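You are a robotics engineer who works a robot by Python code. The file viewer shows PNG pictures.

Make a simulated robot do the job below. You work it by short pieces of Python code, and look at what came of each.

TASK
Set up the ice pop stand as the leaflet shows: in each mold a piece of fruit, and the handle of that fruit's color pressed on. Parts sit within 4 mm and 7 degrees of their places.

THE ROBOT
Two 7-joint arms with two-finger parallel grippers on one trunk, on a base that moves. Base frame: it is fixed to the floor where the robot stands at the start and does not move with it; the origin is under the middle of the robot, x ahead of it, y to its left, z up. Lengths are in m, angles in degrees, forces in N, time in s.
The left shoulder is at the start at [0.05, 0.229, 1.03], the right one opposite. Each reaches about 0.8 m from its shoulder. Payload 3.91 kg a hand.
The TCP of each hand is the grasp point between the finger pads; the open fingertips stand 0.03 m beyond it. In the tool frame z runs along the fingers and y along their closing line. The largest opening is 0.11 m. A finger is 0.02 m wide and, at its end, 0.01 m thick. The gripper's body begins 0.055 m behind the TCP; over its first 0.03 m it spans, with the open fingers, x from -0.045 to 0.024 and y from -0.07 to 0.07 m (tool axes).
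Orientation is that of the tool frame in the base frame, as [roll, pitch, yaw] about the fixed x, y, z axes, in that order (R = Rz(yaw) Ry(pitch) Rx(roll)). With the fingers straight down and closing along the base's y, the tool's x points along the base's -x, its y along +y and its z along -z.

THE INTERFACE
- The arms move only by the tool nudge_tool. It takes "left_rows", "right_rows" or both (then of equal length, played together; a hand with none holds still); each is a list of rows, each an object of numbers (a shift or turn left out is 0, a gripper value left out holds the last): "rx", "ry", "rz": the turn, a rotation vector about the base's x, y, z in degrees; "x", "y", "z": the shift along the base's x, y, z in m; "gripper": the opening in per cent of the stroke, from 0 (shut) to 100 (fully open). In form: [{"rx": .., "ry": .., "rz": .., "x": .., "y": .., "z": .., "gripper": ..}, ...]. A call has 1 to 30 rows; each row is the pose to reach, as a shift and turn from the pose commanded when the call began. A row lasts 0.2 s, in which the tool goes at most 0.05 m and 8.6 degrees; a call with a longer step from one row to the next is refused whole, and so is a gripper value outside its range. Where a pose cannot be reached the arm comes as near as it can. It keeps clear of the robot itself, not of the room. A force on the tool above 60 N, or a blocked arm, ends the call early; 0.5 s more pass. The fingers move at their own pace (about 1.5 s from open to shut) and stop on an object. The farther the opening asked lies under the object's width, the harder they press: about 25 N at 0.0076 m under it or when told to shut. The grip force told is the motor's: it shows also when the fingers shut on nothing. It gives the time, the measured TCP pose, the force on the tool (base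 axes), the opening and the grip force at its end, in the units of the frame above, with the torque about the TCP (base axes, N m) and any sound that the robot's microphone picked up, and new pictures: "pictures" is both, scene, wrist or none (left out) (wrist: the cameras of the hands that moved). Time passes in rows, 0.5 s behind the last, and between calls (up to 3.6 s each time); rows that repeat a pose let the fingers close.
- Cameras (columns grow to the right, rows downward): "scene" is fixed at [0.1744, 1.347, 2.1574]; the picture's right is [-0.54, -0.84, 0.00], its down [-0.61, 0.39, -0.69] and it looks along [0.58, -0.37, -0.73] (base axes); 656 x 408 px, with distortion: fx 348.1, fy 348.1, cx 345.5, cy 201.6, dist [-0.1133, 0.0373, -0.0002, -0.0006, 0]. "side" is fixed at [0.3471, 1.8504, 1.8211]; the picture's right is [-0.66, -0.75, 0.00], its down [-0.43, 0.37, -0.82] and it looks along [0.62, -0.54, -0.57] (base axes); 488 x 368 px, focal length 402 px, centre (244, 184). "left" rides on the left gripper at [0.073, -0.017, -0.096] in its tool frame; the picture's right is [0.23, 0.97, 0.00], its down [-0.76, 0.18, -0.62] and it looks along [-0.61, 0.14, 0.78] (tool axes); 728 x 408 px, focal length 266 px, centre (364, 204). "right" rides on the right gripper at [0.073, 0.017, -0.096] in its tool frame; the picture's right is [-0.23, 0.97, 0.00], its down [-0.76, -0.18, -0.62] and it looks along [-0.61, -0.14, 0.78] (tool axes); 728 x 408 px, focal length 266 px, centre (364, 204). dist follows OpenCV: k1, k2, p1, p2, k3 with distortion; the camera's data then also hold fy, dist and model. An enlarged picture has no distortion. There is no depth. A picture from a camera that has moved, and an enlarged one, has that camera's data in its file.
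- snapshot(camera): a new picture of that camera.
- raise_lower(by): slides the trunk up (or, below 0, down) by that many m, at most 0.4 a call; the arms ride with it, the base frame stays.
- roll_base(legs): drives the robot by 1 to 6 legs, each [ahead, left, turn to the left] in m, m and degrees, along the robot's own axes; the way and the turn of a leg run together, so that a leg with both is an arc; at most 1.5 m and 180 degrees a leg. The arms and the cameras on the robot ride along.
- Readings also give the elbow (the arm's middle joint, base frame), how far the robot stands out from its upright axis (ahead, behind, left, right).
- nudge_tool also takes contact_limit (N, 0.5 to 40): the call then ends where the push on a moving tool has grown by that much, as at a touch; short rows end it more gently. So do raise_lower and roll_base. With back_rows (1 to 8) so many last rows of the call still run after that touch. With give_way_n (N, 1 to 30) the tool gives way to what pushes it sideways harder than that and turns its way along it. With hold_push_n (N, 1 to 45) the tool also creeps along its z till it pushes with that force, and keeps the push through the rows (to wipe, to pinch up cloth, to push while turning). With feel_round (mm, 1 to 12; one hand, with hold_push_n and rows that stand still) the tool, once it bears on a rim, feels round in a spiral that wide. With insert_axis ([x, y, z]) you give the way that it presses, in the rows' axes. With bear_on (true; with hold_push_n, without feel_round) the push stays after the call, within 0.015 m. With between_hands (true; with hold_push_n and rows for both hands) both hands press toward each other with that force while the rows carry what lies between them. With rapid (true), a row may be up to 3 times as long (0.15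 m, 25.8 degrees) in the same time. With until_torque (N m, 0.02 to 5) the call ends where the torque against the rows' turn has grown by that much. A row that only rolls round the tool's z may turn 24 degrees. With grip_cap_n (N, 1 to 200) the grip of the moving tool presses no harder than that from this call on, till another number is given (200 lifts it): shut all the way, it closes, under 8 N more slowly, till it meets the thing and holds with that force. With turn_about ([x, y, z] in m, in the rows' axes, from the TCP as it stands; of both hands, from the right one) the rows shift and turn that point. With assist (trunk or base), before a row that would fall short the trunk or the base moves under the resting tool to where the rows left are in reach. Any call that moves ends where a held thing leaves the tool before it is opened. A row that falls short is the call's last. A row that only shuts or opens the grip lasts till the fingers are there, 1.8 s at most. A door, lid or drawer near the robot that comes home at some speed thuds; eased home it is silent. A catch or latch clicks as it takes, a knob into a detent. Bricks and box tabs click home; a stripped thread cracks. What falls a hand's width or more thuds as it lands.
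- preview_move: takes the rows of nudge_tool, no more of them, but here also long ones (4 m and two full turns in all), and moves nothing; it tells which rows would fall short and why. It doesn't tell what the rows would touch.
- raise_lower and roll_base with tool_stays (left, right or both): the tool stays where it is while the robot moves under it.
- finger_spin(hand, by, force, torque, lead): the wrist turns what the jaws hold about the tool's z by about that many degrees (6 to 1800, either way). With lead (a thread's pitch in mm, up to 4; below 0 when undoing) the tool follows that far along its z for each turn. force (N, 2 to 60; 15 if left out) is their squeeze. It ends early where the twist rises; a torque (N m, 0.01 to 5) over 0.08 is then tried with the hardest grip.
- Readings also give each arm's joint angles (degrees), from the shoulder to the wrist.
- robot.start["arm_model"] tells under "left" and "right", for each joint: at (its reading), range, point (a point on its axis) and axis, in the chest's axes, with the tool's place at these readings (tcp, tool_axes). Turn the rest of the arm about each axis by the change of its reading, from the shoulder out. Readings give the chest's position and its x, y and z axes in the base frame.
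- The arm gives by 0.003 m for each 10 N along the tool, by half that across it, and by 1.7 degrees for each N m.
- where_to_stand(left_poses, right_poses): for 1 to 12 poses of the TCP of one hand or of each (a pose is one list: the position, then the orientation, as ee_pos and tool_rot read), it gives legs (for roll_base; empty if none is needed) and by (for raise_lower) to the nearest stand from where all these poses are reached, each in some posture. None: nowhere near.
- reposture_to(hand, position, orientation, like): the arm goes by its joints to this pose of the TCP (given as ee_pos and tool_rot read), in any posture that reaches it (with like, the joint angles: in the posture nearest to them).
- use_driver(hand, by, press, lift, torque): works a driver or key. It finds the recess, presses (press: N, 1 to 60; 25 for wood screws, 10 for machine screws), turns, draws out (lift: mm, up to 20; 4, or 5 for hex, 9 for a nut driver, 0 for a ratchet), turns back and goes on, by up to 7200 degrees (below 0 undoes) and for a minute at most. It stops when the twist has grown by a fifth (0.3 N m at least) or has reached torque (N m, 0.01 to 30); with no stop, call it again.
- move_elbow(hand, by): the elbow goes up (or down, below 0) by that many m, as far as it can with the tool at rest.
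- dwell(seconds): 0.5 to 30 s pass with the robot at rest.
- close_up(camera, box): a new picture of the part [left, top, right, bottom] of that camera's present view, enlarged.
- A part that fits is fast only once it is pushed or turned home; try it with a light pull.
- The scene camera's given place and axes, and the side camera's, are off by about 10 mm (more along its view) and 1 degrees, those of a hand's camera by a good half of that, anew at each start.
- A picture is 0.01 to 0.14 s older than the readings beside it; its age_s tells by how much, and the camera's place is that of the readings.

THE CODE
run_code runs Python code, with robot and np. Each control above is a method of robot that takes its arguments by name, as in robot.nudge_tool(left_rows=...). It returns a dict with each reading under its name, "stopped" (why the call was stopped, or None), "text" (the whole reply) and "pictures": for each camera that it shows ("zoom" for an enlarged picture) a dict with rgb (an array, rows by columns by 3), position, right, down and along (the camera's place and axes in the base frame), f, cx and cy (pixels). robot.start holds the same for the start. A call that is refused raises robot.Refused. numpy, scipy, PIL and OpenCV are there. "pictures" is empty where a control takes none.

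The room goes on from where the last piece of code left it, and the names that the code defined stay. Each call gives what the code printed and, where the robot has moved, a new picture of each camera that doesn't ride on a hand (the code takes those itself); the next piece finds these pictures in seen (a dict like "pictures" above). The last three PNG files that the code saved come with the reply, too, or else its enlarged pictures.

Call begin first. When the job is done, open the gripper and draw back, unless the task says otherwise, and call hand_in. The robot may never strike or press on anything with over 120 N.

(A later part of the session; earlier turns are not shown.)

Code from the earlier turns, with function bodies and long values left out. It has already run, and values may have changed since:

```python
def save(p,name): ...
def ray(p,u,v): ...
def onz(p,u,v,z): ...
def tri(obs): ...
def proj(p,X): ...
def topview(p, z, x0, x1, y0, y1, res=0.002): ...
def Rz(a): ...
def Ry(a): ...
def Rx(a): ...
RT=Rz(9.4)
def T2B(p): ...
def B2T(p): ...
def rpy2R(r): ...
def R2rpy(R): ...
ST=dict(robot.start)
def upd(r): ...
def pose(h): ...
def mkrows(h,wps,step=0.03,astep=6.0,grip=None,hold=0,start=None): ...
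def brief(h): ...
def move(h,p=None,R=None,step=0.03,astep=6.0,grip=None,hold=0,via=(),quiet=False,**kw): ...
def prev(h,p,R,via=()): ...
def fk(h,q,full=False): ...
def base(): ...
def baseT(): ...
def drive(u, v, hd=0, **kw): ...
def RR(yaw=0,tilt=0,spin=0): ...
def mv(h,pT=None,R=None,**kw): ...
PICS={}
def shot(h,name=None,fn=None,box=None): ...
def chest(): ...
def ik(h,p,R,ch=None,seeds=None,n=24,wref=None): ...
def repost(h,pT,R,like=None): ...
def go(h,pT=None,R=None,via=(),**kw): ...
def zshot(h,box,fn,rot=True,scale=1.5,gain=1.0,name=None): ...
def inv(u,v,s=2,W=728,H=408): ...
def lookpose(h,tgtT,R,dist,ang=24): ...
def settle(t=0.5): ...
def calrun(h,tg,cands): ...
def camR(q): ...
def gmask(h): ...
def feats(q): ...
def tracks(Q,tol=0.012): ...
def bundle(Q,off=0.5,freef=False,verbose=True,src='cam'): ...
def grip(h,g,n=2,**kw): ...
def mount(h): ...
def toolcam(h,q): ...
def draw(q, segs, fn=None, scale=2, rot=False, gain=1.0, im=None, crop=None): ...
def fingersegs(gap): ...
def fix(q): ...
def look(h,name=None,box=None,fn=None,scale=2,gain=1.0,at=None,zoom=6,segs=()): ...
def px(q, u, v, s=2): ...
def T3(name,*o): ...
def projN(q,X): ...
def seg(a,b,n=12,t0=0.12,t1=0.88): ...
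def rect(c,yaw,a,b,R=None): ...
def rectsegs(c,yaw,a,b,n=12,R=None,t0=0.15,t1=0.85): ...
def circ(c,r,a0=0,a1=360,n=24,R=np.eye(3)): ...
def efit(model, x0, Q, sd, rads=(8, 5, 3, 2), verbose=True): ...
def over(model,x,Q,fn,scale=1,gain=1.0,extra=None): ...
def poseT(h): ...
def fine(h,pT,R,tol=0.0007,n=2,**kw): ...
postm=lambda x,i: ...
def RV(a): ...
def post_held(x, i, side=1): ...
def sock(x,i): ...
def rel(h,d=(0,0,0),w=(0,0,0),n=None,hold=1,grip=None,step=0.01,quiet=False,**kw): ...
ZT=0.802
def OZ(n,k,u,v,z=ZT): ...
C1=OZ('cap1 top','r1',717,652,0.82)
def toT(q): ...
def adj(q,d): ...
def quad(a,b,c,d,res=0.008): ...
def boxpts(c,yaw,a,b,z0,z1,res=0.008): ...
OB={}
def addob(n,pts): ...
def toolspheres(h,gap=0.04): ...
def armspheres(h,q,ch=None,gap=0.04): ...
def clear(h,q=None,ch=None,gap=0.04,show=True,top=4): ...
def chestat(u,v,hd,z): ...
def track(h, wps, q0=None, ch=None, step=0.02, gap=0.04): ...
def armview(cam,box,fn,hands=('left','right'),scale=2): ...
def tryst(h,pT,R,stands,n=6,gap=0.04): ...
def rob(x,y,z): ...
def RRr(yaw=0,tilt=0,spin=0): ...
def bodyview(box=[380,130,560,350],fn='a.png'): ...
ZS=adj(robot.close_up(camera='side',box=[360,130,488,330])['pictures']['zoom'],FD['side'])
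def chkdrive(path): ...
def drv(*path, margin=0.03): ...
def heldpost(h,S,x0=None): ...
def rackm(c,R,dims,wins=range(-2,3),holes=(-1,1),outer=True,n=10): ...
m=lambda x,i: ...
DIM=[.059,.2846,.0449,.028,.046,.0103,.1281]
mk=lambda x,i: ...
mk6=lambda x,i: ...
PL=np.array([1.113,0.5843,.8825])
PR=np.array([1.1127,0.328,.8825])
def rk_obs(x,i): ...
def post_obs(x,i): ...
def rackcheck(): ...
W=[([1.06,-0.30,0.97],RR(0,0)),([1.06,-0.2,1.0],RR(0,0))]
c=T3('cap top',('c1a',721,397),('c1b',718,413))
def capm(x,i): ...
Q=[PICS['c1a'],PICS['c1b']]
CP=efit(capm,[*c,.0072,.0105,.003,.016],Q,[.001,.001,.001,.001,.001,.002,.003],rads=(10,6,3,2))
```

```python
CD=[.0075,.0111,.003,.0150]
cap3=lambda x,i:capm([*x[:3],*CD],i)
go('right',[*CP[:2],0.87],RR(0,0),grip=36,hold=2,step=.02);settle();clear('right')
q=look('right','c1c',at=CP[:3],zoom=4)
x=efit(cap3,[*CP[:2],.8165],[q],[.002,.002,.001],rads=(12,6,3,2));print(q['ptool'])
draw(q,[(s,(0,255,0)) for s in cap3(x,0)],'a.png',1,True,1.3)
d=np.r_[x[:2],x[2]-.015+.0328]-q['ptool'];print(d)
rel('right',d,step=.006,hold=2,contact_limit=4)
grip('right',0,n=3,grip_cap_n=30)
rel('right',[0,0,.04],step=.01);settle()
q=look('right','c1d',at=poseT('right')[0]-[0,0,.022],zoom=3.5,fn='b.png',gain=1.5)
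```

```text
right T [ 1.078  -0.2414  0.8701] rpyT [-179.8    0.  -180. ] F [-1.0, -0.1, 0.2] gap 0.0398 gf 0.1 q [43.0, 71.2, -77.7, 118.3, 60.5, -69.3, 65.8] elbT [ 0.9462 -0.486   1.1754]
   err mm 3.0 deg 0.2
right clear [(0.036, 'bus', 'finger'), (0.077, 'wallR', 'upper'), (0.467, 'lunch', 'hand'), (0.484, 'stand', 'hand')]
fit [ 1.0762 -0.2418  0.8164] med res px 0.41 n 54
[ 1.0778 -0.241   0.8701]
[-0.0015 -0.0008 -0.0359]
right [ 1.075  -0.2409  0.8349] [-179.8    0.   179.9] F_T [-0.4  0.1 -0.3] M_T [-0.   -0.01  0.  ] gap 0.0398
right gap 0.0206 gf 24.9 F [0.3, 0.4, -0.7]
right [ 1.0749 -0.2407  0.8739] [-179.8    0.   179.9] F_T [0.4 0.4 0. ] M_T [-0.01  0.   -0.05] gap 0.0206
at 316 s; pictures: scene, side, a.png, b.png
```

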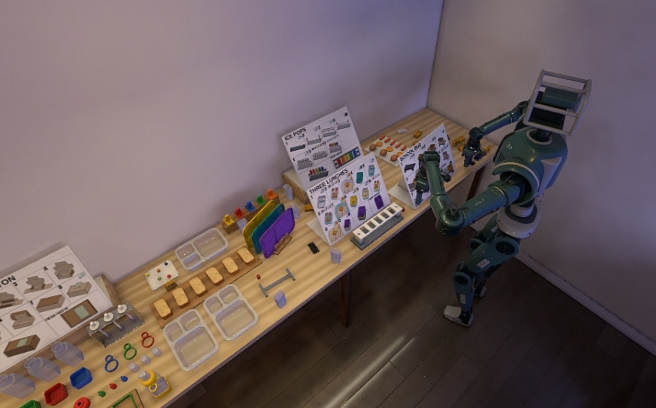

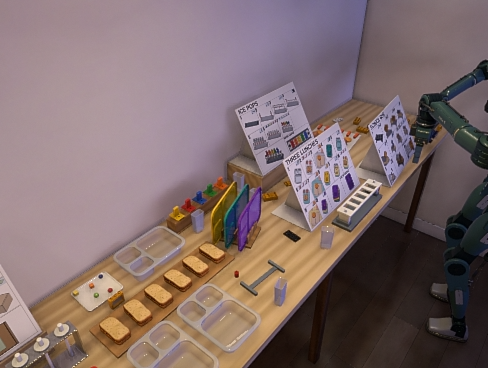

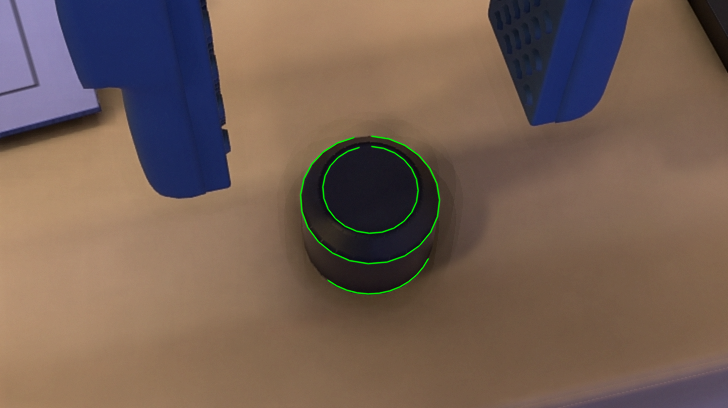

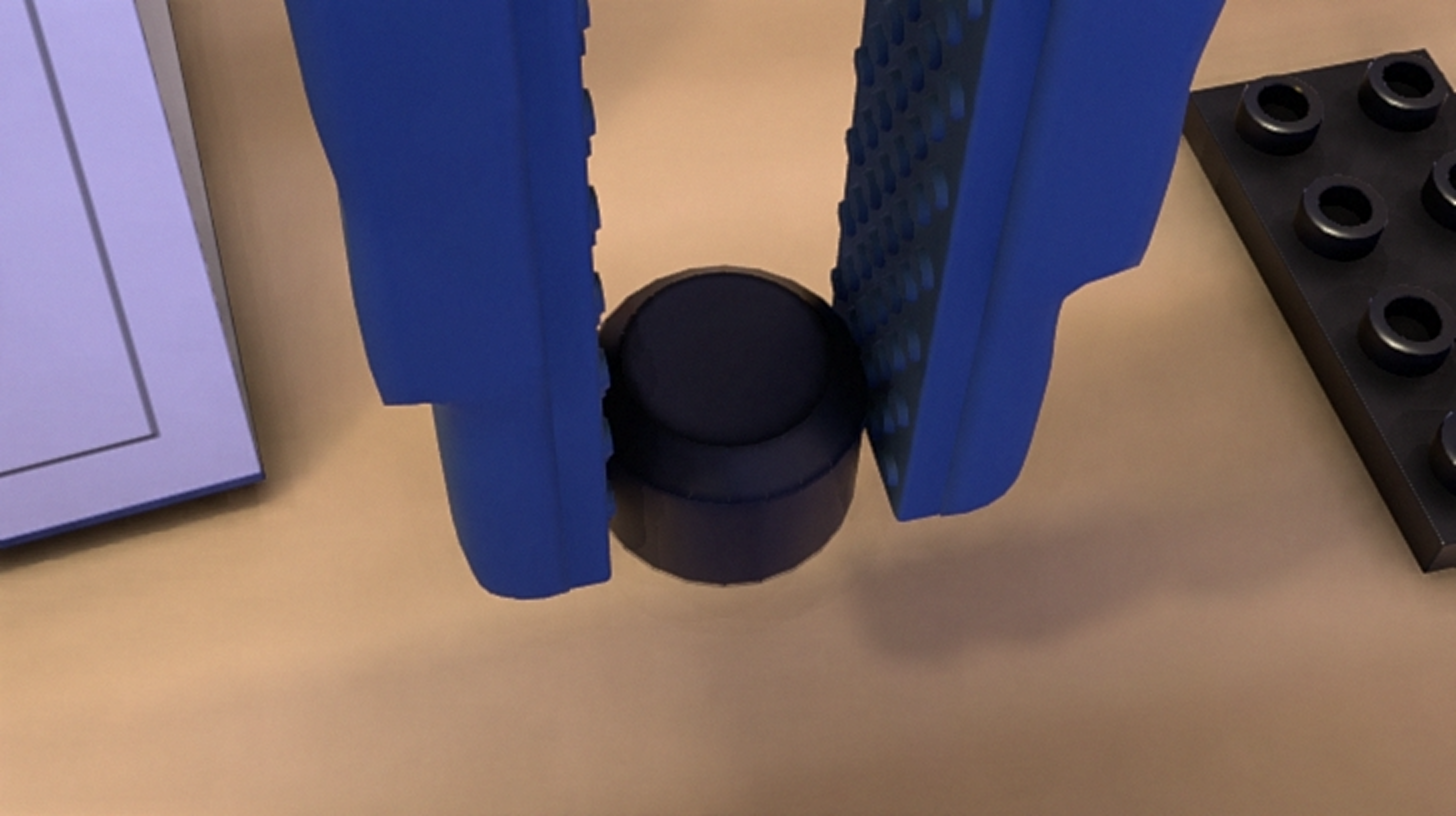

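```python
def caph(x,i):
    c=np.array(x[:3]);R=RV([x[3],x[4],0]);Z=R[:,2]
    return [circ(c-Z*CD[2],CD[1],-40,40,12,R),circ(c-Z*CD[2],CD[1],135,225,12,R),circ(c-Z*CD[3],CD[1],125,235,16,R),circ(c,CD[0],0,345,20,R)]
xc=efit(caph,[*(q['ptool']+[.0005,0,-.018]),0,0],[q],[.001,.001,.0007,.7,.7]);CIN=q['Rtool'].T@(xc[:3]-q['ptool']);print(CIN)
go('right',[1.05,-0.2,1.0],RR(0,0),quiet=True)
go('right',[1.03,-0.17,1.08],RR(15,0),quiet=True)
drv((0.68,0.53,15),(0.68,0.53,0))
go('right',[1.09,0.328,1.03],RR(0,0),quiet=True)
go('right',[*PR[:2],0.946],RR(0,0),hold=2,step=.02);settle();clear('right')
def pinm(x,i): return [circ([x[0],x[1],x[2]],.003,0,345,20)]
def capcheck(h,P,side,CIN,pin=True):
    p,R=poseT(h);q=look(h,'cc',at=(p+R@CIN+P)/2-[0,0,.008],zoom=3.2)
    xc=efit(caph,[*(q['ptool']+q['Rtool']@CIN),0,0],[q],[.001,.001,.0005,.7,.7]);bot=xc[:3]-RV([xc[3],xc[4],0])[:,2]*CD[3]
    def rm(x,i):
        c=np.array([x[0],x[1],.8712]);W=lambda a,b:c+Rz(x[2])@np.array([a,b*side,0])
        return [seg(W(-.0295,-.0142),W(-.0295,.03),20,.05,.95),seg(W(-.0295,-.0142),W(-.008,-.0142),12,.1,1),seg(W(-.02245,.0221),W(-.008,.0221),10,.1,1),seg(W(-.02245,.0221),W(-.02245,.05),12)]
    xr=efit(rm,[*P[:2],0],[q],[.002,.002,.3],rads=(12,6,3,2));sg=caph(xc,0)+rm(xr,0);xp=None
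    if pin:
        xp=efit(pinm,[*xr[:2],P[2]],[q],[.001,.001,.0003],rads=(8,4,2));sg+=pinm(xp,0);print('pin-hole',(xp[:2]-xr[:2])*1000)
    print('cap bottom',bot,'hole',xr,'pin',xp)
    draw(q,[(s,(0,255,0)) for s in sg],'a.png',2,True,1.3);return bot,xr,xp
bot,xr,xp=capcheck('right',PR,1,CIN)
```

```text
fit [ 1.076  -0.2406  0.8566  0.551   0.5561] med res px 0.23 n 49
[-0.001  -0.      0.0172]
right T [ 1.0502 -0.2011  1.0038] rpyT [179.8   0.  180. ] F [0.0, 0.5, 0.2] gap 0.0206 gf 24.4 q [55.4, 73.2, -68.4, 135.6, 75.0, -88.5, 75.5] elbT [ 0.9528 -0.4875  1.2036]
   err mm 4.0 deg 0.2
drive worst (0.128, 'wallR', 'upper', 'right')
baseT (array([0.6711, 0.5342]), 15.299999999999999) stands [0.417, 0.295, 0.572, 0.568] chest z 1.2558
baseT (array([0.6785, 0.5293]), -0.5999999999999996) stands [0.417, 0.295, 0.573, 0.567] chest z 1.2549
right T [1.1136 0.3255 0.9486] rpyT [-179.8   -0.2  179.7] F [0.4, 0.4, -0.9] gap 0.0206 gf 24.6 q [61.9, 46.2, -75.5, 104.3, 70.0, -88.8, 55.6] elbT [0.9268 0.0906 1.1525]
   err mm 3.7 deg 0.4
right clear [(0.03, 'stand', 'finger'), (0.044, 'bus', 'hand'), (0.112, 'lunch', 'finger'), (0.334, 'moldB', 'hand')]
fit [1.1146 0.326  0.9319 0.4413 1.2695] med res px 0.23 n 49
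fit [ 1.1124  0.3265 -2.0747] med res px 0.52 n 34
fit [1.1131 0.3278 0.8825] med res px 0.36 n 19
pin-hole [0.6574 1.2925]
cap bottom [1.1143 0.3261 0.9169] hole [ 1.1124  0.3265 -2.0747] pin [1.1131 0.3278 0.8825]
at 329 s; pictures: scene, side, a.png
```

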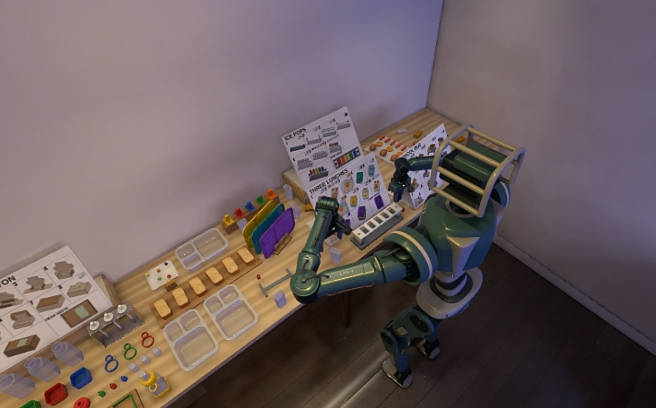

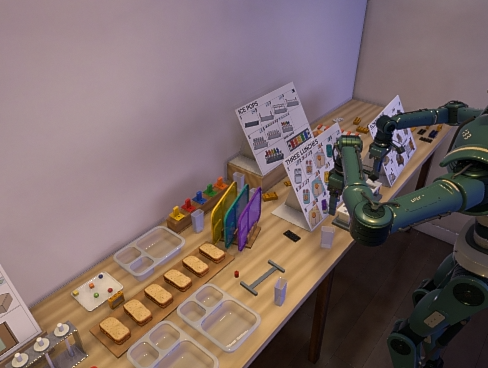

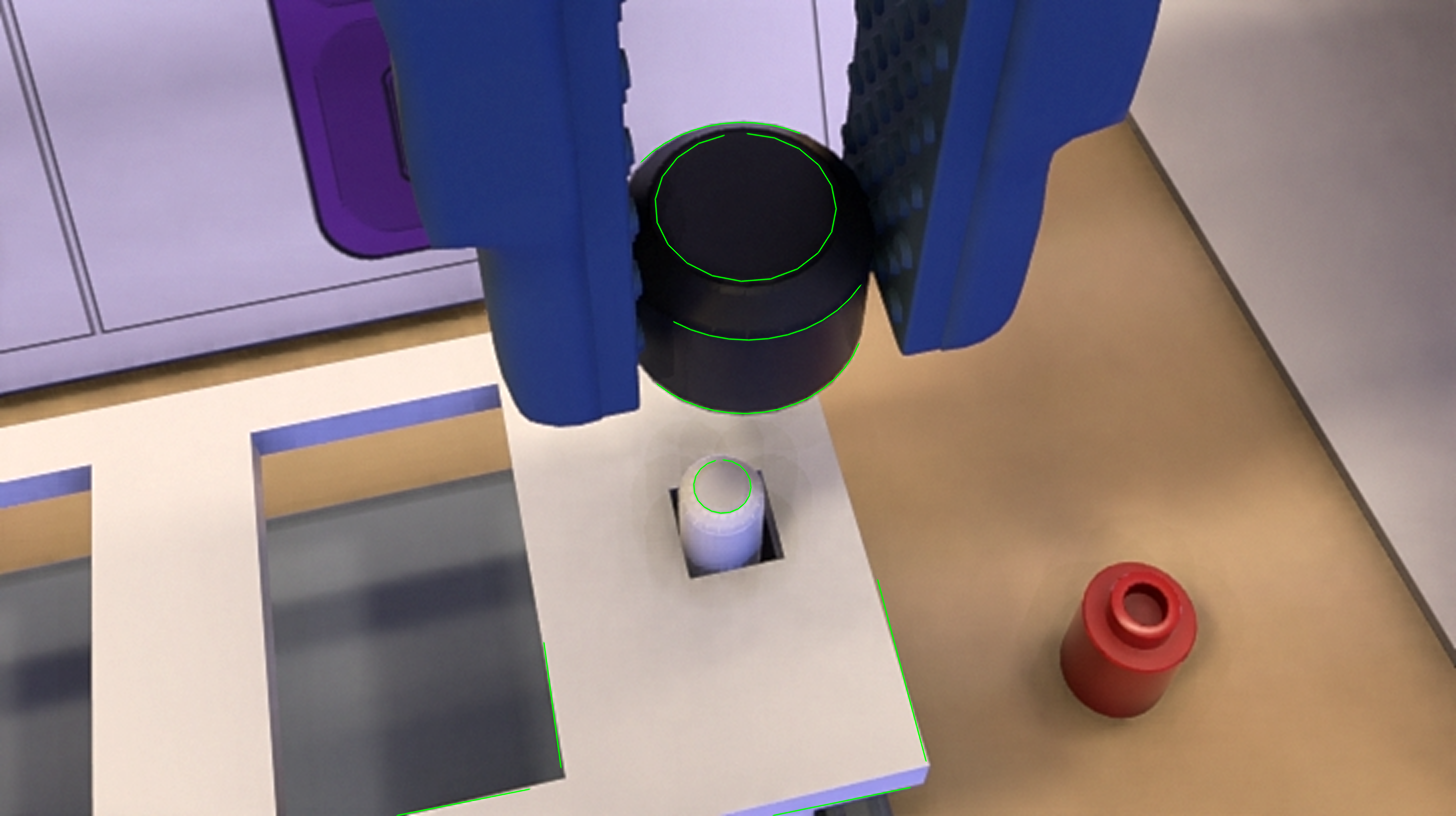

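```python
ZR=.8712
def capcheck(h,P,side,CIN,pin=True,x0=None):
    p,R=poseT(h);q=look(h,'cc',at=(p+R@CIN+P)/2-[0.008,0,.012],zoom=2.7)
    xc=efit(caph,[*(q['ptool']+q['Rtool']@CIN),0,0],[q],[.001,.001,.0005,.5,.5]);bot=xc[:3]-RV([xc[3],xc[4],0])[:,2]*CD[3]
    def rm(x,i):
        c=np.array([x[0],x[1],ZR]);W=lambda a,b,z=0:c+Rz(x[2])@np.array([a,b*side,z])
        return [seg(W(-.0295,-.0142),W(-.0295,.03),20,.05,.95),seg(W(-.0295,-.0142,-.005),W(-.0295,.03,-.005),10,.05,.95),seg(W(-.0295,-.0142),W(-.008,-.0142),12,.1,1),seg(W(-.02245,.0221),W(-.008,.0221),10,.1,1),seg(W(-.02245,.0221),W(-.02245,.05),12),seg(W(-.02245,.0501),W(.02,.0501),12)]
    xr=efit(rm,[P[0]+.0007,P[1],0] if x0 is None else x0,[q],[.002,.002,.3],rads=(6,4,3,2));sg=caph(xc,0)+rm(xr,0);xp=None
    if pin:
        xp=efit(pinm,[*xr[:2],P[2]],[q],[.001,.001,.0003],rads=(8,4,2));sg+=pinm(xp,0);print('pin-hole',(xp[:2]-xr[:2])*1000)
    print('cap bottom',bot,'hole',xr,'pin',xp)
    draw(q,[(s,(0,255,0)) for s in sg],'a.png',2,True,1.3);return bot,xr,xp
bot,xr,xp=capcheck('right',PR,1,CIN);off=xp[:2]-xr[:2]
import shutil;shutil.copy('a.png','b.png')
rel('right',[*(xp[:2]-bot[:2]),.8865-bot[2]],step=.006,hold=2);settle()
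bot,xr,_=capcheck('right',PR,1,CIN,False,xr);print('need',(xr[:2]+off-bot[:2])*1000)
```

```text
fit [1.1146 0.326  0.9318 0.5176 0.9778] med res px 0.17 n 46
fit [ 1.1136  0.3272 -0.0334] med res px 0.28 n 76
fit [1.1132 0.3278 0.8825] med res px 0.37 n 19
pin-hole [-0.4369  0.5212]
cap bottom [1.1144 0.3261 0.9168] hole [ 1.1136  0.3272 -0.0334] pin [1.1132 0.3278 0.8825]
right [1.1106 0.3277 0.9173] [-179.8   -0.3  179.7] F_T [-0.1 -0.5 -0.6] M_T [-0.02  0.01  0.01] gap 0.0206
fit [1.1125 0.3283 0.8995 0.2435 0.1379] med res px 0.21 n 54
fit [ 1.1133  0.3278 -0.0292] med res px 0.23 n 76
cap bottom [1.1125 0.3283 0.8845] hole [ 1.1133  0.3278 -0.0292] pin None
need [ 0.4002 -0.0048]
at 331 s; pictures: scene, side, b.png, a.png
```

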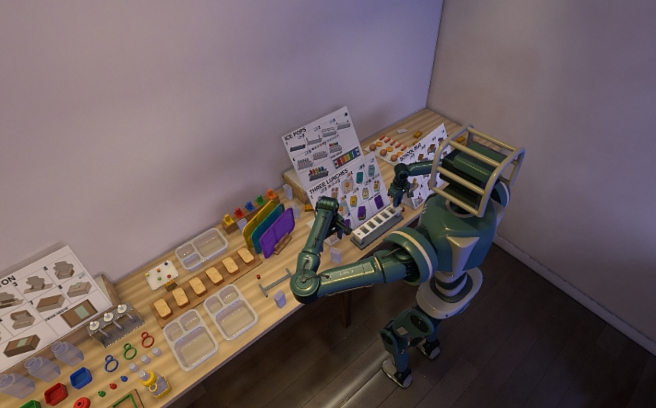

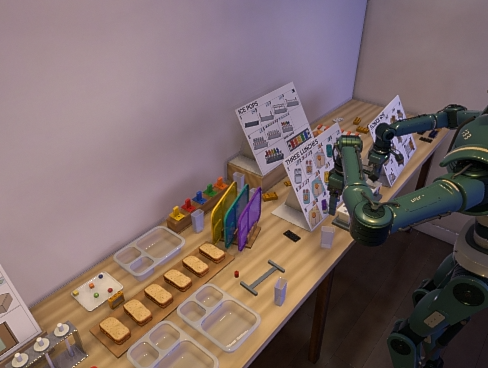

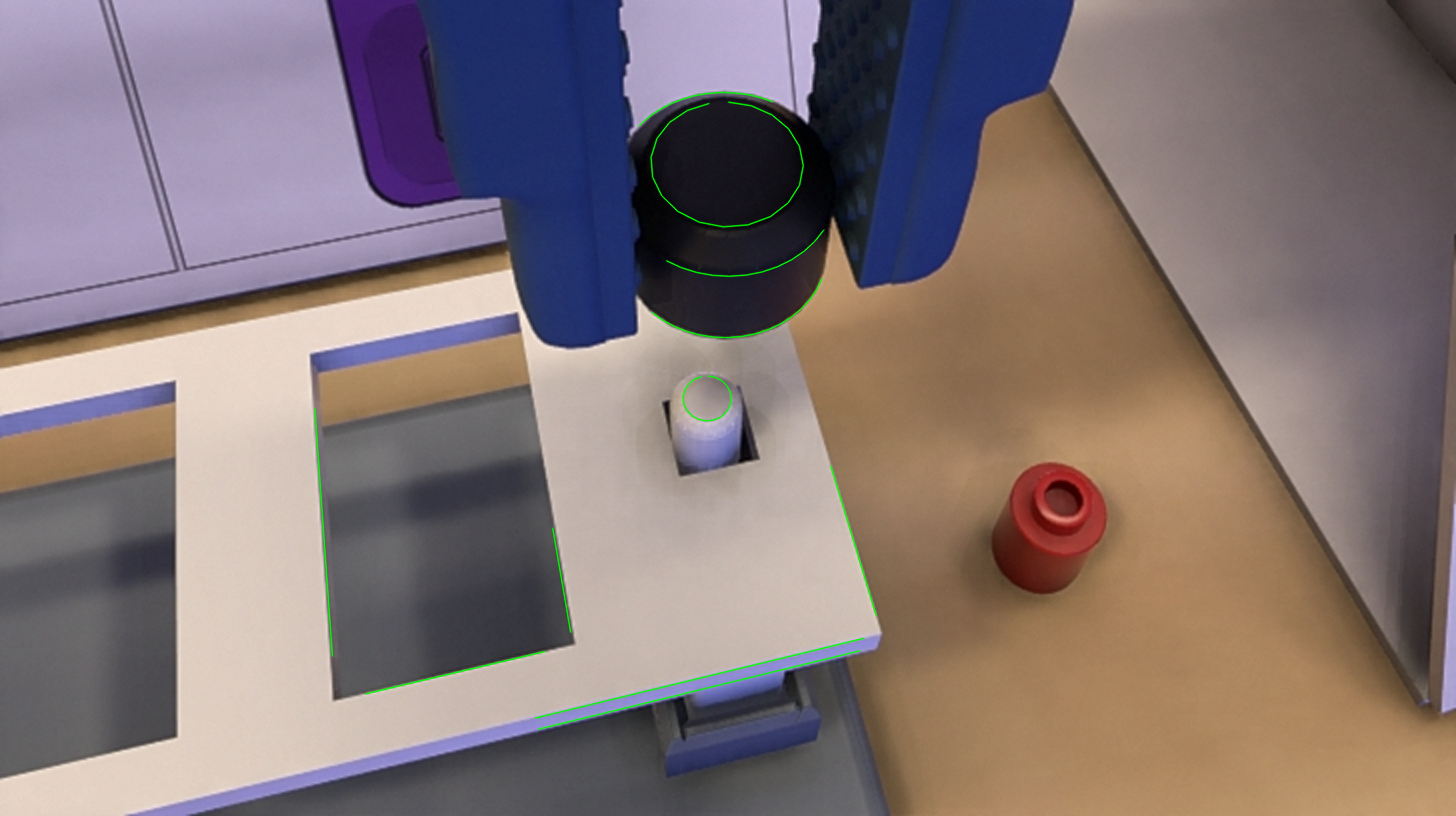

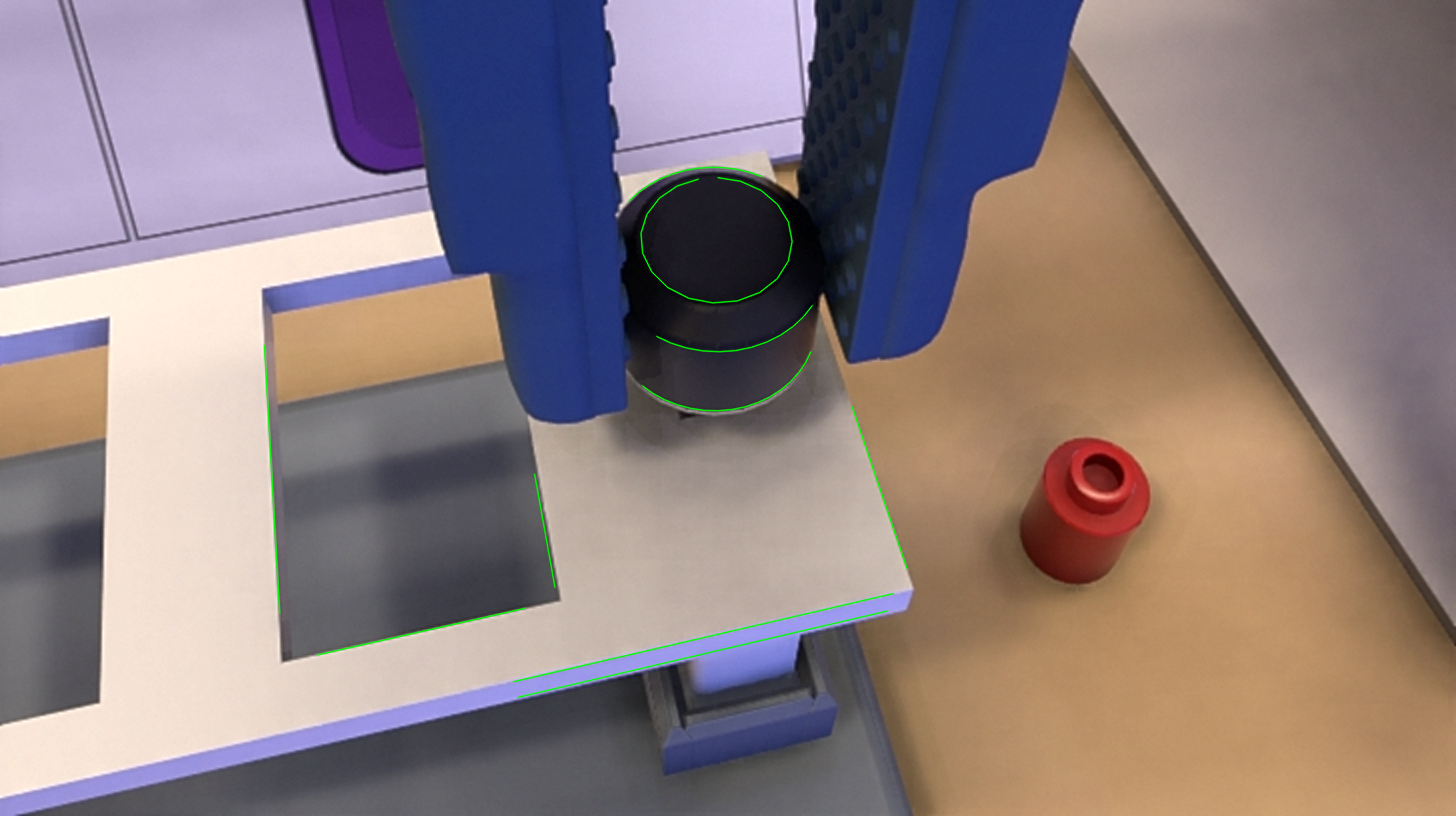

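```python
r=rel('right',[.0003,0,-.017],step=.001,contact_limit=4)
bot,xr,_=capcheck('right',PR,1,CIN,False,xr);print('need',(xr[:2]+off-bot[:2])*1000)
```

```text
STOPPED: stopped in row 17 (right hand): the force on the tool changed by as much as was asked; the commanded pose now lies on the row's line, as far along as the tool got
right [1.1124 0.3273 0.904 ] [-179.9   -0.2  179.7] F_T [ 0.1 -0.   1.5] M_T [ 0.03 -0.    0.  ] gap 0.0206
fit [1.1131 0.3275 0.8866 0.2516 0.6347] med res px 0.24 n 54
fit [ 1.1133  0.3271 -0.109 ] med res px 0.25 n 75
cap bottom [1.1129 0.3275 0.8716] hole [ 1.1133  0.3271 -0.109 ] pin None
need [-0.069  0.121]
at 335 s; pictures: scene, side, a.png
```

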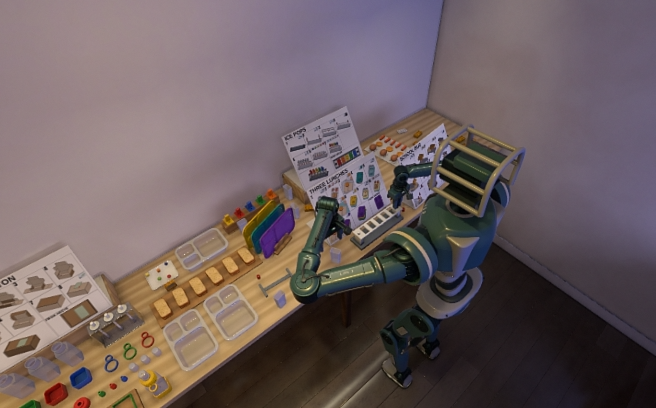

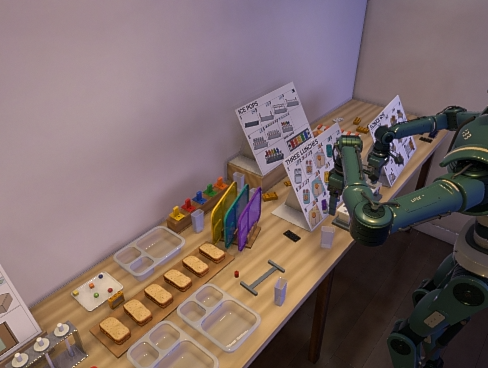

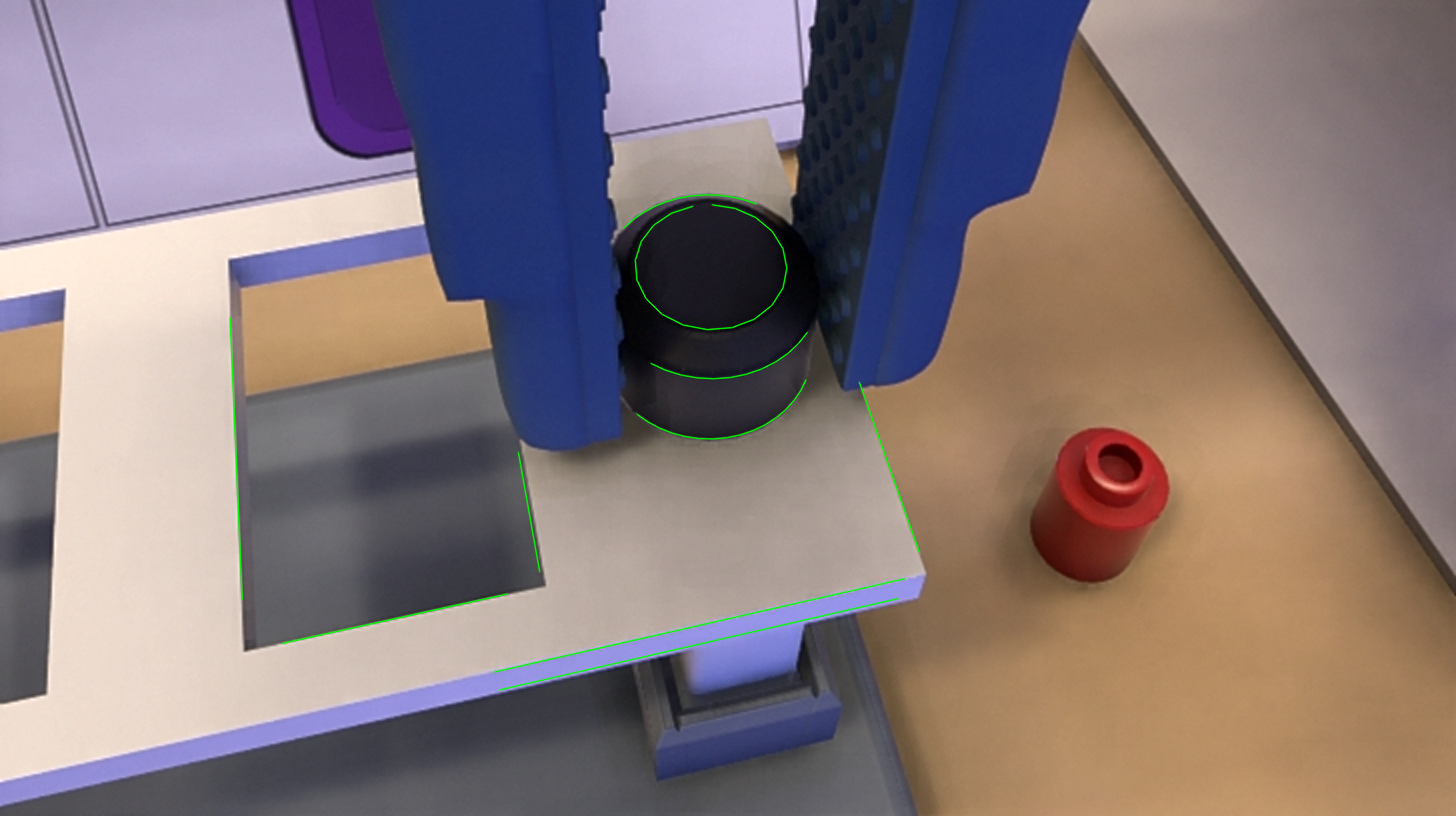

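```python
r=rel('right',[0,0,-.009],step=.0007,contact_limit=18);print([l for l in r['text'].split('\n') if 'right_' not in l and 'left_' not in l])
settle(1.0);print(B2T(ST['right_ft_force']),poseT('right')[0])
for i in range(3):
    r=rel('right',[0,0,.0015],step=.0005,contact_limit=3,hold=3)
bot,xr2,_=capcheck('right',PR,1,CIN,False,xr)
```

```text
STOPPED: stopped in row 14 (right hand): the force on the tool changed by as much as was asked; the commanded pose now lies on the row's line, as far along as the tool got
right [1.1129 0.3283 0.9045] [179.9  -0.2 179.7] F_T [-2.1  0.4  4. ] M_T [-0.    0.04  0.  ] gap 0.0206
['clock: 338.5', "right joints allow a turn about the tool's z of: [150.0, -230.0]", 'trunk travel left (down, up): [-0.475, 0.028]', 'robot x, y, heading: [0.5829, 0.6329, 8.8]', 'stands out: [0.484, 0.295, 0.573, 0.499]', 'chest position: [0.5822, 0.6367, 1.2548]', 'chest axes: [[0.9882, 0.1535, 0.0005], [-0.1535, 0.9882, -0.0002], [-0.0005, 0.0001, 1.0]]', 'stops so far: 1', "stopped in row 14 (right hand): the force on the tool changed by as much as was asked; the commanded pose now lies on the row's line, as far along as the tool got"]
[-0.1157  0.526   2.8   ] [1.1129 0.3283 0.9045]
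right [1.1119 0.3283 0.9048] [180.   -0.2 179.7] F_T [-0.7  0.4 -1.2] M_T [ 0.05  0.01 -0.01] gap 0.0206
right [1.1123 0.3274 0.9064] [180.   -0.2 179.7] F_T [-0.3  0.5 -1.4] M_T [ 0.06  0.04 -0.02] gap 0.0206
right [1.1118 0.3285 0.9078] [180.   -0.2 179.7] F_T [-0.1  0.9  0. ] M_T [ 0.04  0.07 -0.04] gap 0.0206
fit [1.1138 0.3283 0.8901 0.0139 1.0495] med res px 0.29 n 56
fit [1.1131 0.3272 0.191 ] med res px 0.32 n 52
cap bottom [1.1136 0.3283 0.8751] hole [1.1131 0.3272 0.191 ] pin None
at 344 s; pictures: scene, side, a.png
```

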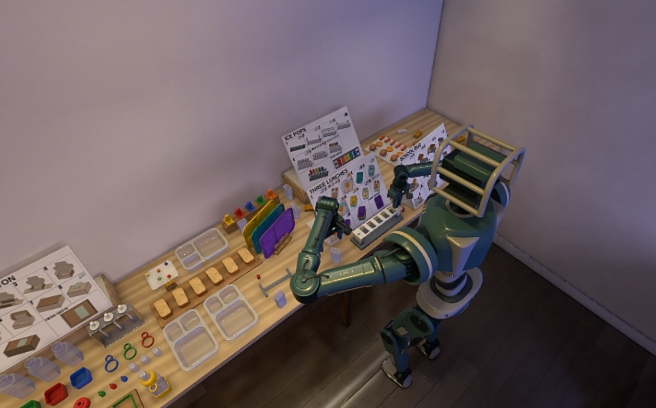

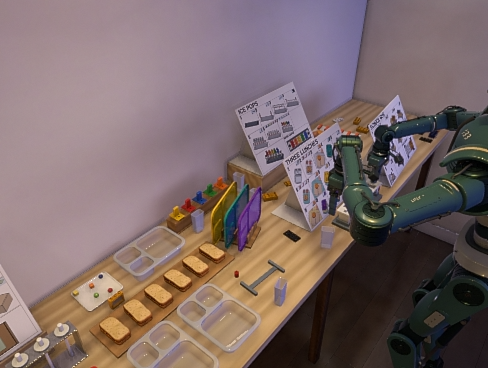

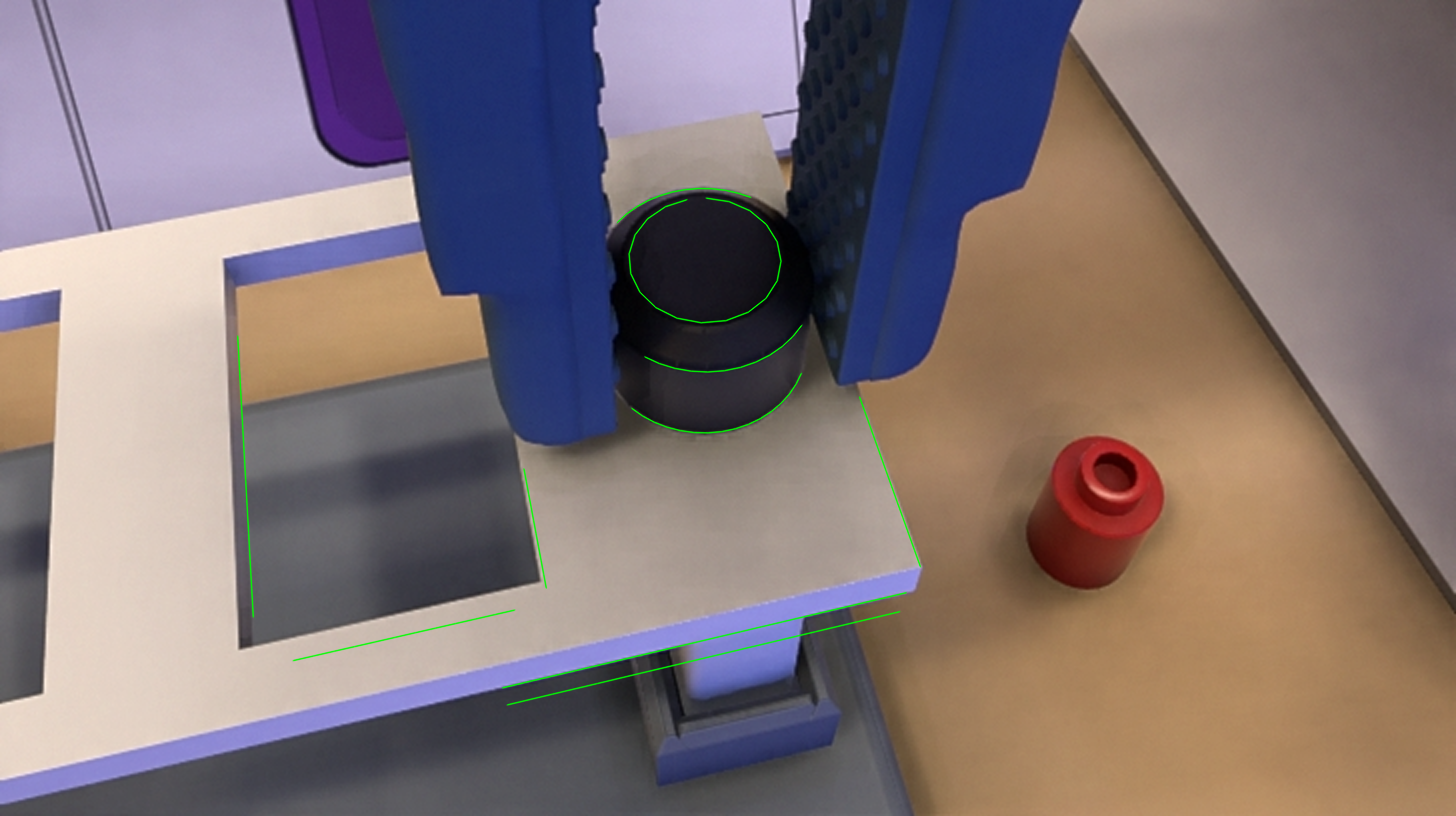

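```python
r=rel('right',[0,0,-.010],step=.0007,contact_limit=14)
grip('right',36,n=3);rel('right',[0,0,.05],step=.01);settle()
q=look('right','cc1',at=PR-[.005,0,.015],zoom=2.7)
mm=lambda x,i:rackm(x[:3],Rz(x[3]),DIM,(-2,-1),(),True)
x=efit(mm,[1.1135,.4555,ZR,0],[q],[.001,.001,.001,.2],rads=(6,3,2));y=efit(cap3,[*PR[:2],.8865],[q],[.001,.001,.001])
draw(q,[(s,(0,255,0)) for s in mm(x,0)+cap3(y,0)],'a.png',2,True,1.2)
draw(PICS['c2b'],[],'b.png',1,True,1.2);
```

```text
STOPPED: stopped in row 16 (right hand): the force on the tool changed by as much as was asked; the commanded pose now lies on the row's line, as far along as the tool got
right [1.1127 0.3303 0.9034] [180.   -0.2 179.7] F_T [-2.4  0.4  3.3] M_T [0.02 0.04 0.01] gap 0.0206
right gap 0.0399 gf 0.1 F [-0.2, 0.1, -0.3]
right [1.1143 0.3289 0.9544] [180.   -0.2 179.7] F_T [ 0.7  0.2 -0.1] M_T [0.   0.   0.02] gap 0.0399
fit [ 1.1142  0.4556  0.8716 -0.208 ] med res px 0.25 n 113
fit [1.1139 0.3274 0.8862] med res px 0.21 n 53
at 350 s; pictures: scene, side, a.png, b.png
```

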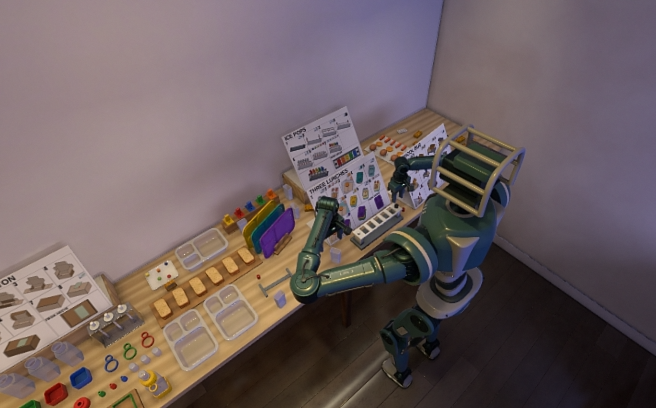

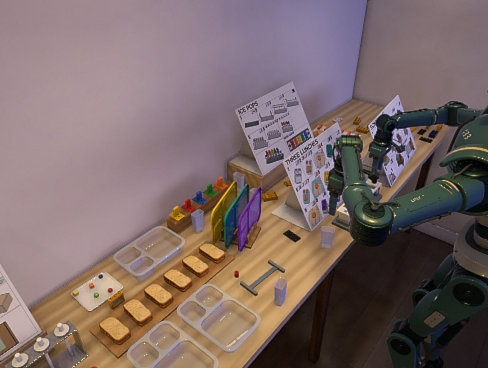

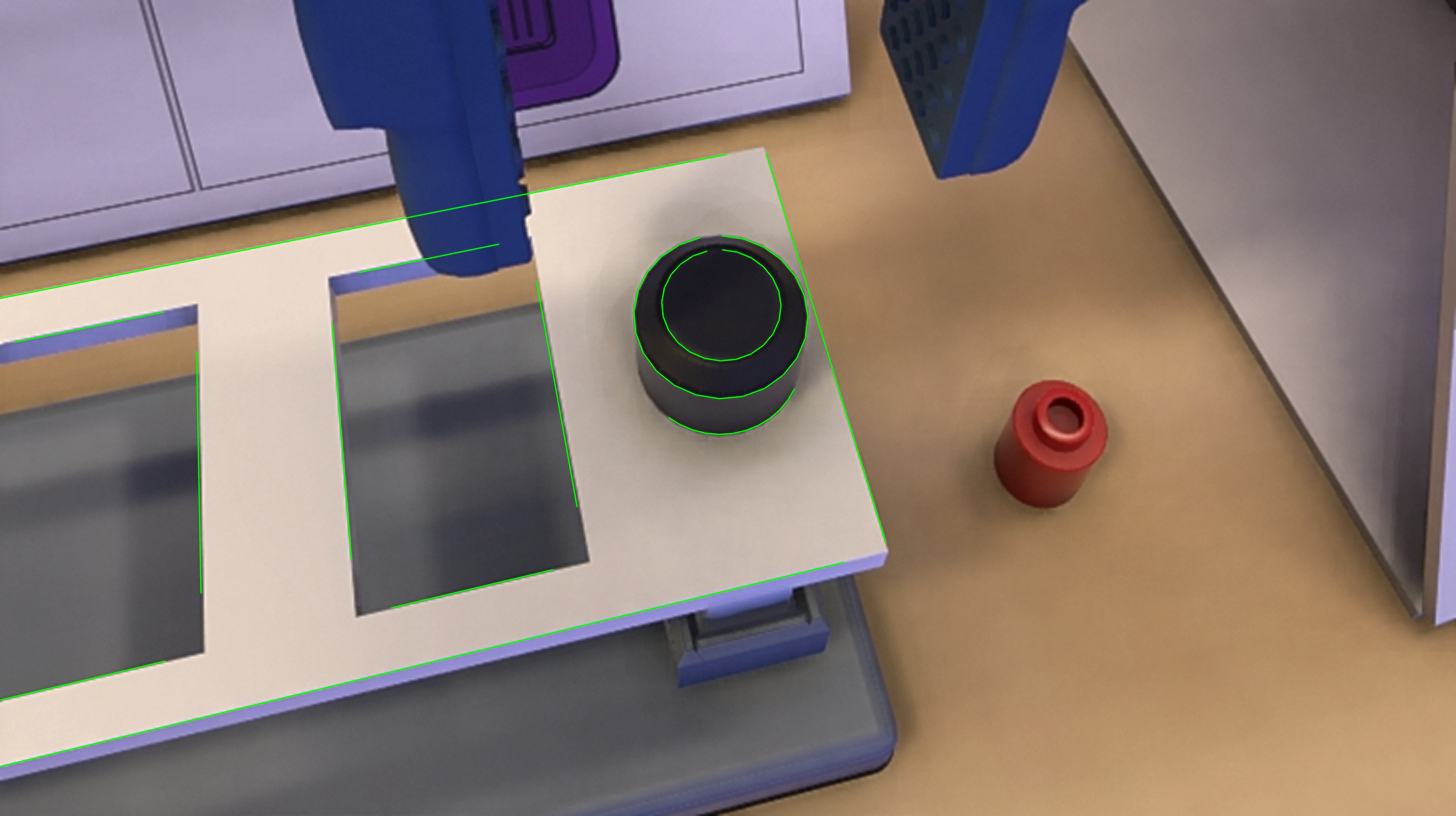

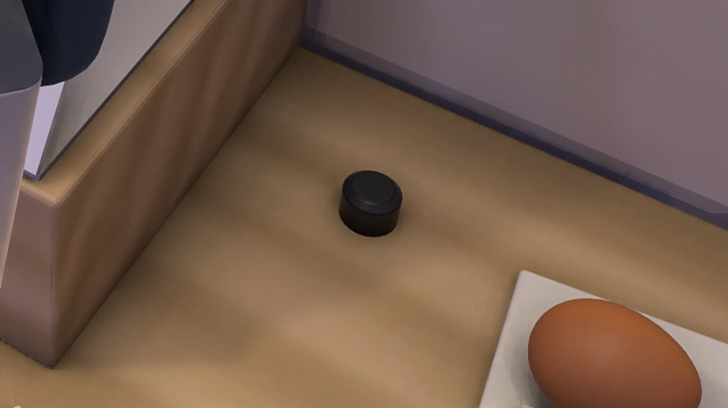

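```python
q=PICS['c2b']
O1=lambda n,u,v,z:print(n,onz(*px(q,u,v,1),z))
O1('cap top',372,186,.8165);O1('box front bottom',52,367,ZT);O1('box back bottom',301,48,ZT);O1('table back edge',728,232,ZT);O1('wall foot?',728,205,ZT);O1('tray',523,270,.804);O1('egg',613,362,.825);O1('box top corner',60,201,.8896);O1('leaflet corner',33,178,.896)
C2=onz(*px(q,372,186,1),.8165)
T3('egg',('r2',394,535),('r3',620,547));T3('egg2',('r2',385,595),('r3',635,607))
addob('eggs',np.vstack([boxpts((1.585,.02),0,.045,.06,.8,.848),boxpts((1.507,.012),0,.045,.06,.8,.848),boxpts((1.43,.003),0,.045,.06,.8,.848)]))
addob('ice',np.vstack([boxpts((1.582,0.406),0,.2,.44,.8,.892),quad((1.4846,.1965,.896),(1.4846,.616,.896),(1.636,.616,1.155),(1.636,.1965,1.155)),quad((1.49,.23,.9),(1.66,.23,.9),(1.62,.23,1.12),(1.62,.23,1.12))]))
def handclear(h,p,R,gap):
    c,r=toolspheres(h,gap);C=np.array(p)+c@(RT.T@R).T
    return sorted((round(float((t.query(C)[0]-r).min()),3),n) for n,t in OB.items())[:3]
for yaw in(30,45,60,75,90,105):
    for tilt in(0,15,30):
        R=RR(yaw,tilt);p=np.r_[C2[:2],.8095]-(RT.T@R)[:,2]*.024+[0,0,.002*tilt/15]
        print(yaw,tilt,p,handclear('right',p,R,.04))
```

```text
cap top [1.6107 0.1242 0.8165]
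box front bottom [1.4829 0.1857 0.802 ]
box back bottom [1.6778 0.1826 0.802 ]
table back edge [1.6766 0.0124 0.802 ]
wall foot? [1.6898 0.0157 0.802 ]
tray [1.6154 0.0669 0.804 ]
egg [1.5776 0.0281 0.825 ]
box top corner [1.4847 0.185  0.8896]
leaflet corner [1.4832 0.1943 0.896 ]
egg [1.5729 0.029  0.8271] [0.49 0.49]
egg2 [1.4943 0.0188 0.8263] [0.51 0.51]
30 0 [1.6107 0.1242 0.8335] [(-0.004, 'ice'), (0.008, 'wallB'), (0.042, 'eggs')]
30 15 [1.6053 0.121  0.8347] [(0.005, 'ice'), (0.031, 'wallB'), (0.035, 'eggs')]
30 30 [1.6003 0.1182 0.8343] [(0.014, 'ice'), (0.024, 'eggs'), (0.054, 'wallB')]
45 0 [1.6107 0.1242 0.8335] [(-0.004, 'ice'), (0.002, 'wallB'), (0.048, 'eggs')]
45 15 [1.6063 0.1198 0.8347] [(0.01, 'ice'), (0.021, 'wallB'), (0.039, 'eggs')]
45 30 [1.6022 0.1157 0.8343] [(0.012, 'eggs'), (0.025, 'ice'), (0.039, 'wallB')]
60 0 [1.6107 0.1242 0.8335] [(-0.002, 'ice'), (-0.001, 'wallB'), (0.055, 'eggs')]
60 15 [1.6076 0.1188 0.8347] [(0.013, 'wallB'), (0.019, 'ice'), (0.043, 'eggs')]
60 30 [1.6047 0.1138 0.8343] [(0.012, 'eggs'), (0.026, 'wallB'), (0.038, 'ice')]
75 0 [1.6107 0.1242 0.8335] [(0.001, 'wallB'), (0.005, 'ice'), (0.062, 'eggs')]
75 15 [1.6091 0.1182 0.8347] [(0.009, 'wallB'), (0.03, 'ice'), (0.042, 'eggs')]
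75 30 [1.6076 0.1126 0.8343] [(0.013, 'eggs'), (0.015, 'wallB'), (0.045, 'ice')]
90 0 [1.6107 0.1242 0.8335] [(0.006, 'wallB'), (0.017, 'ice'), (0.063, 'eggs')]
90 15 [1.6107 0.1179 0.8347] [(0.006, 'wallB'), (0.042, 'eggs'), (0.043, 'ice')]
90 30 [1.6107 0.1122 0.8343] [(0.006, 'wallB'), (0.012, 'eggs'), (0.052, 'ice')]
105 0 [1.6107 0.1242 0.8335] [(0.006, 'ice'), (0.007, 'wallB'), (0.056, 'eggs')]
105 15 [1.6123 0.1182 0.8347] [(-0.001, 'wallB'), (0.03, 'ice'), (0.043, 'eggs')]
105 30 [1.6138 0.1126 0.8343] [(-0.008, 'wallB'), (0.017, 'eggs'), (0.045, 'ice')]
at 350 s; pictures: none, as the robot has not moved
```

```python
def onv(q,u,v,vv):
    o,d=ray(q,u,v);return o+d*(vv-o[1])/d[1]
for a in[(975,235),(935,268),(905,288),(875,318),(850,358),(838,385),(795,410),(783,445),(935,357)]:
    print(a,[np.round(onv(ZS,a[0]/2,a[1]/2,-.0731+y)-[.7001,-.0731,0],3) for y in(.10,.15,.2)])
go('right',[1.04,0.27,1.1],RR(0,0),quiet=True)
track('left',[([1.05,0.8,1.05],RR(-130,10))])
go('left',[1.05,0.8,1.05],RR(-130,10),grip=100);settle();look('left','leg1',fn='a.png',gain=1.6)
go('left',[1.08,0.6,1.05],RR(-160,10));settle();look('left','leg2',fn='b.png',gain=1.6);print(baseT())
```

```text
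(975, 235) [array([0.02 , 0.1  , 0.826]), array([0.017, 0.15 , 0.855]), array([0.015, 0.2  , 0.884])]
(935, 268) [array([0.045, 0.1  , 0.765]), array([0.042, 0.15 , 0.796]), array([0.039, 0.2  , 0.827])]
(905, 288) [array([0.067, 0.1  , 0.724]), array([0.063, 0.15 , 0.756]), array([0.059, 0.2  , 0.788])]
(875, 318) [array([0.085, 0.1  , 0.667]), array([0.081, 0.15 , 0.701]), array([0.077, 0.2  , 0.734])]
(850, 358) [array([0.095, 0.1  , 0.596]), array([0.091, 0.15 , 0.632]), array([0.086, 0.2  , 0.667])]
(838, 385) [array([0.097, 0.1  , 0.549]), array([0.092, 0.15 , 0.586]), array([0.088, 0.2  , 0.623])]
(795, 410) [array([0.134, 0.1  , 0.484]), array([0.129, 0.15 , 0.522]), array([0.123, 0.2  , 0.561])]
(783, 445) [array([0.133, 0.1  , 0.42 ]), array([0.128, 0.15 , 0.46 ]), array([0.122, 0.2  , 0.501])]
(935, 357) [array([0.008, 0.1  , 0.645]), array([0.006, 0.15 , 0.679]), array([0.004, 0.2  , 0.713])]
 track left err 0.0 worst (0.135, 'moldB', 'finger') end q [ 73.  68. -74. 118.  95. -92. -80.] elbow [0.862  1.0405 1.2211] end [(0.135, 'moldB', 'finger'), (0.216, 'lunch', 'finger'), (0.218, 'stand', 'finger')]
left T [1.0503 0.7992 1.0502] rpyT [-179.8    9.9   50.1] F [0.0, -0.4, -0.1] gap 0.1099 gf 0.1 q [74.1, 68.1, -74.0, 118.4, 95.2, -92.2, -79.5] elbT [0.8641 1.0388 1.2177]
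   err mm 0.9 deg 0.2
left T [1.0804 0.6    1.0496] rpyT [180.   10.   19.8] F [-1.0, -1.3, 0.0] gap 0.1099 gf 0.1 q [78.2, 28.9, -78.2, 103.4, 91.3, -97.4, -85.5] elbT [1.0081 0.8902 1.1947]
   err mm 0.6 deg 0.2
(array([0.6785, 0.5292]), -0.5999999999999996)
at 360 s; pictures: scene, side, a.png, b.png
```

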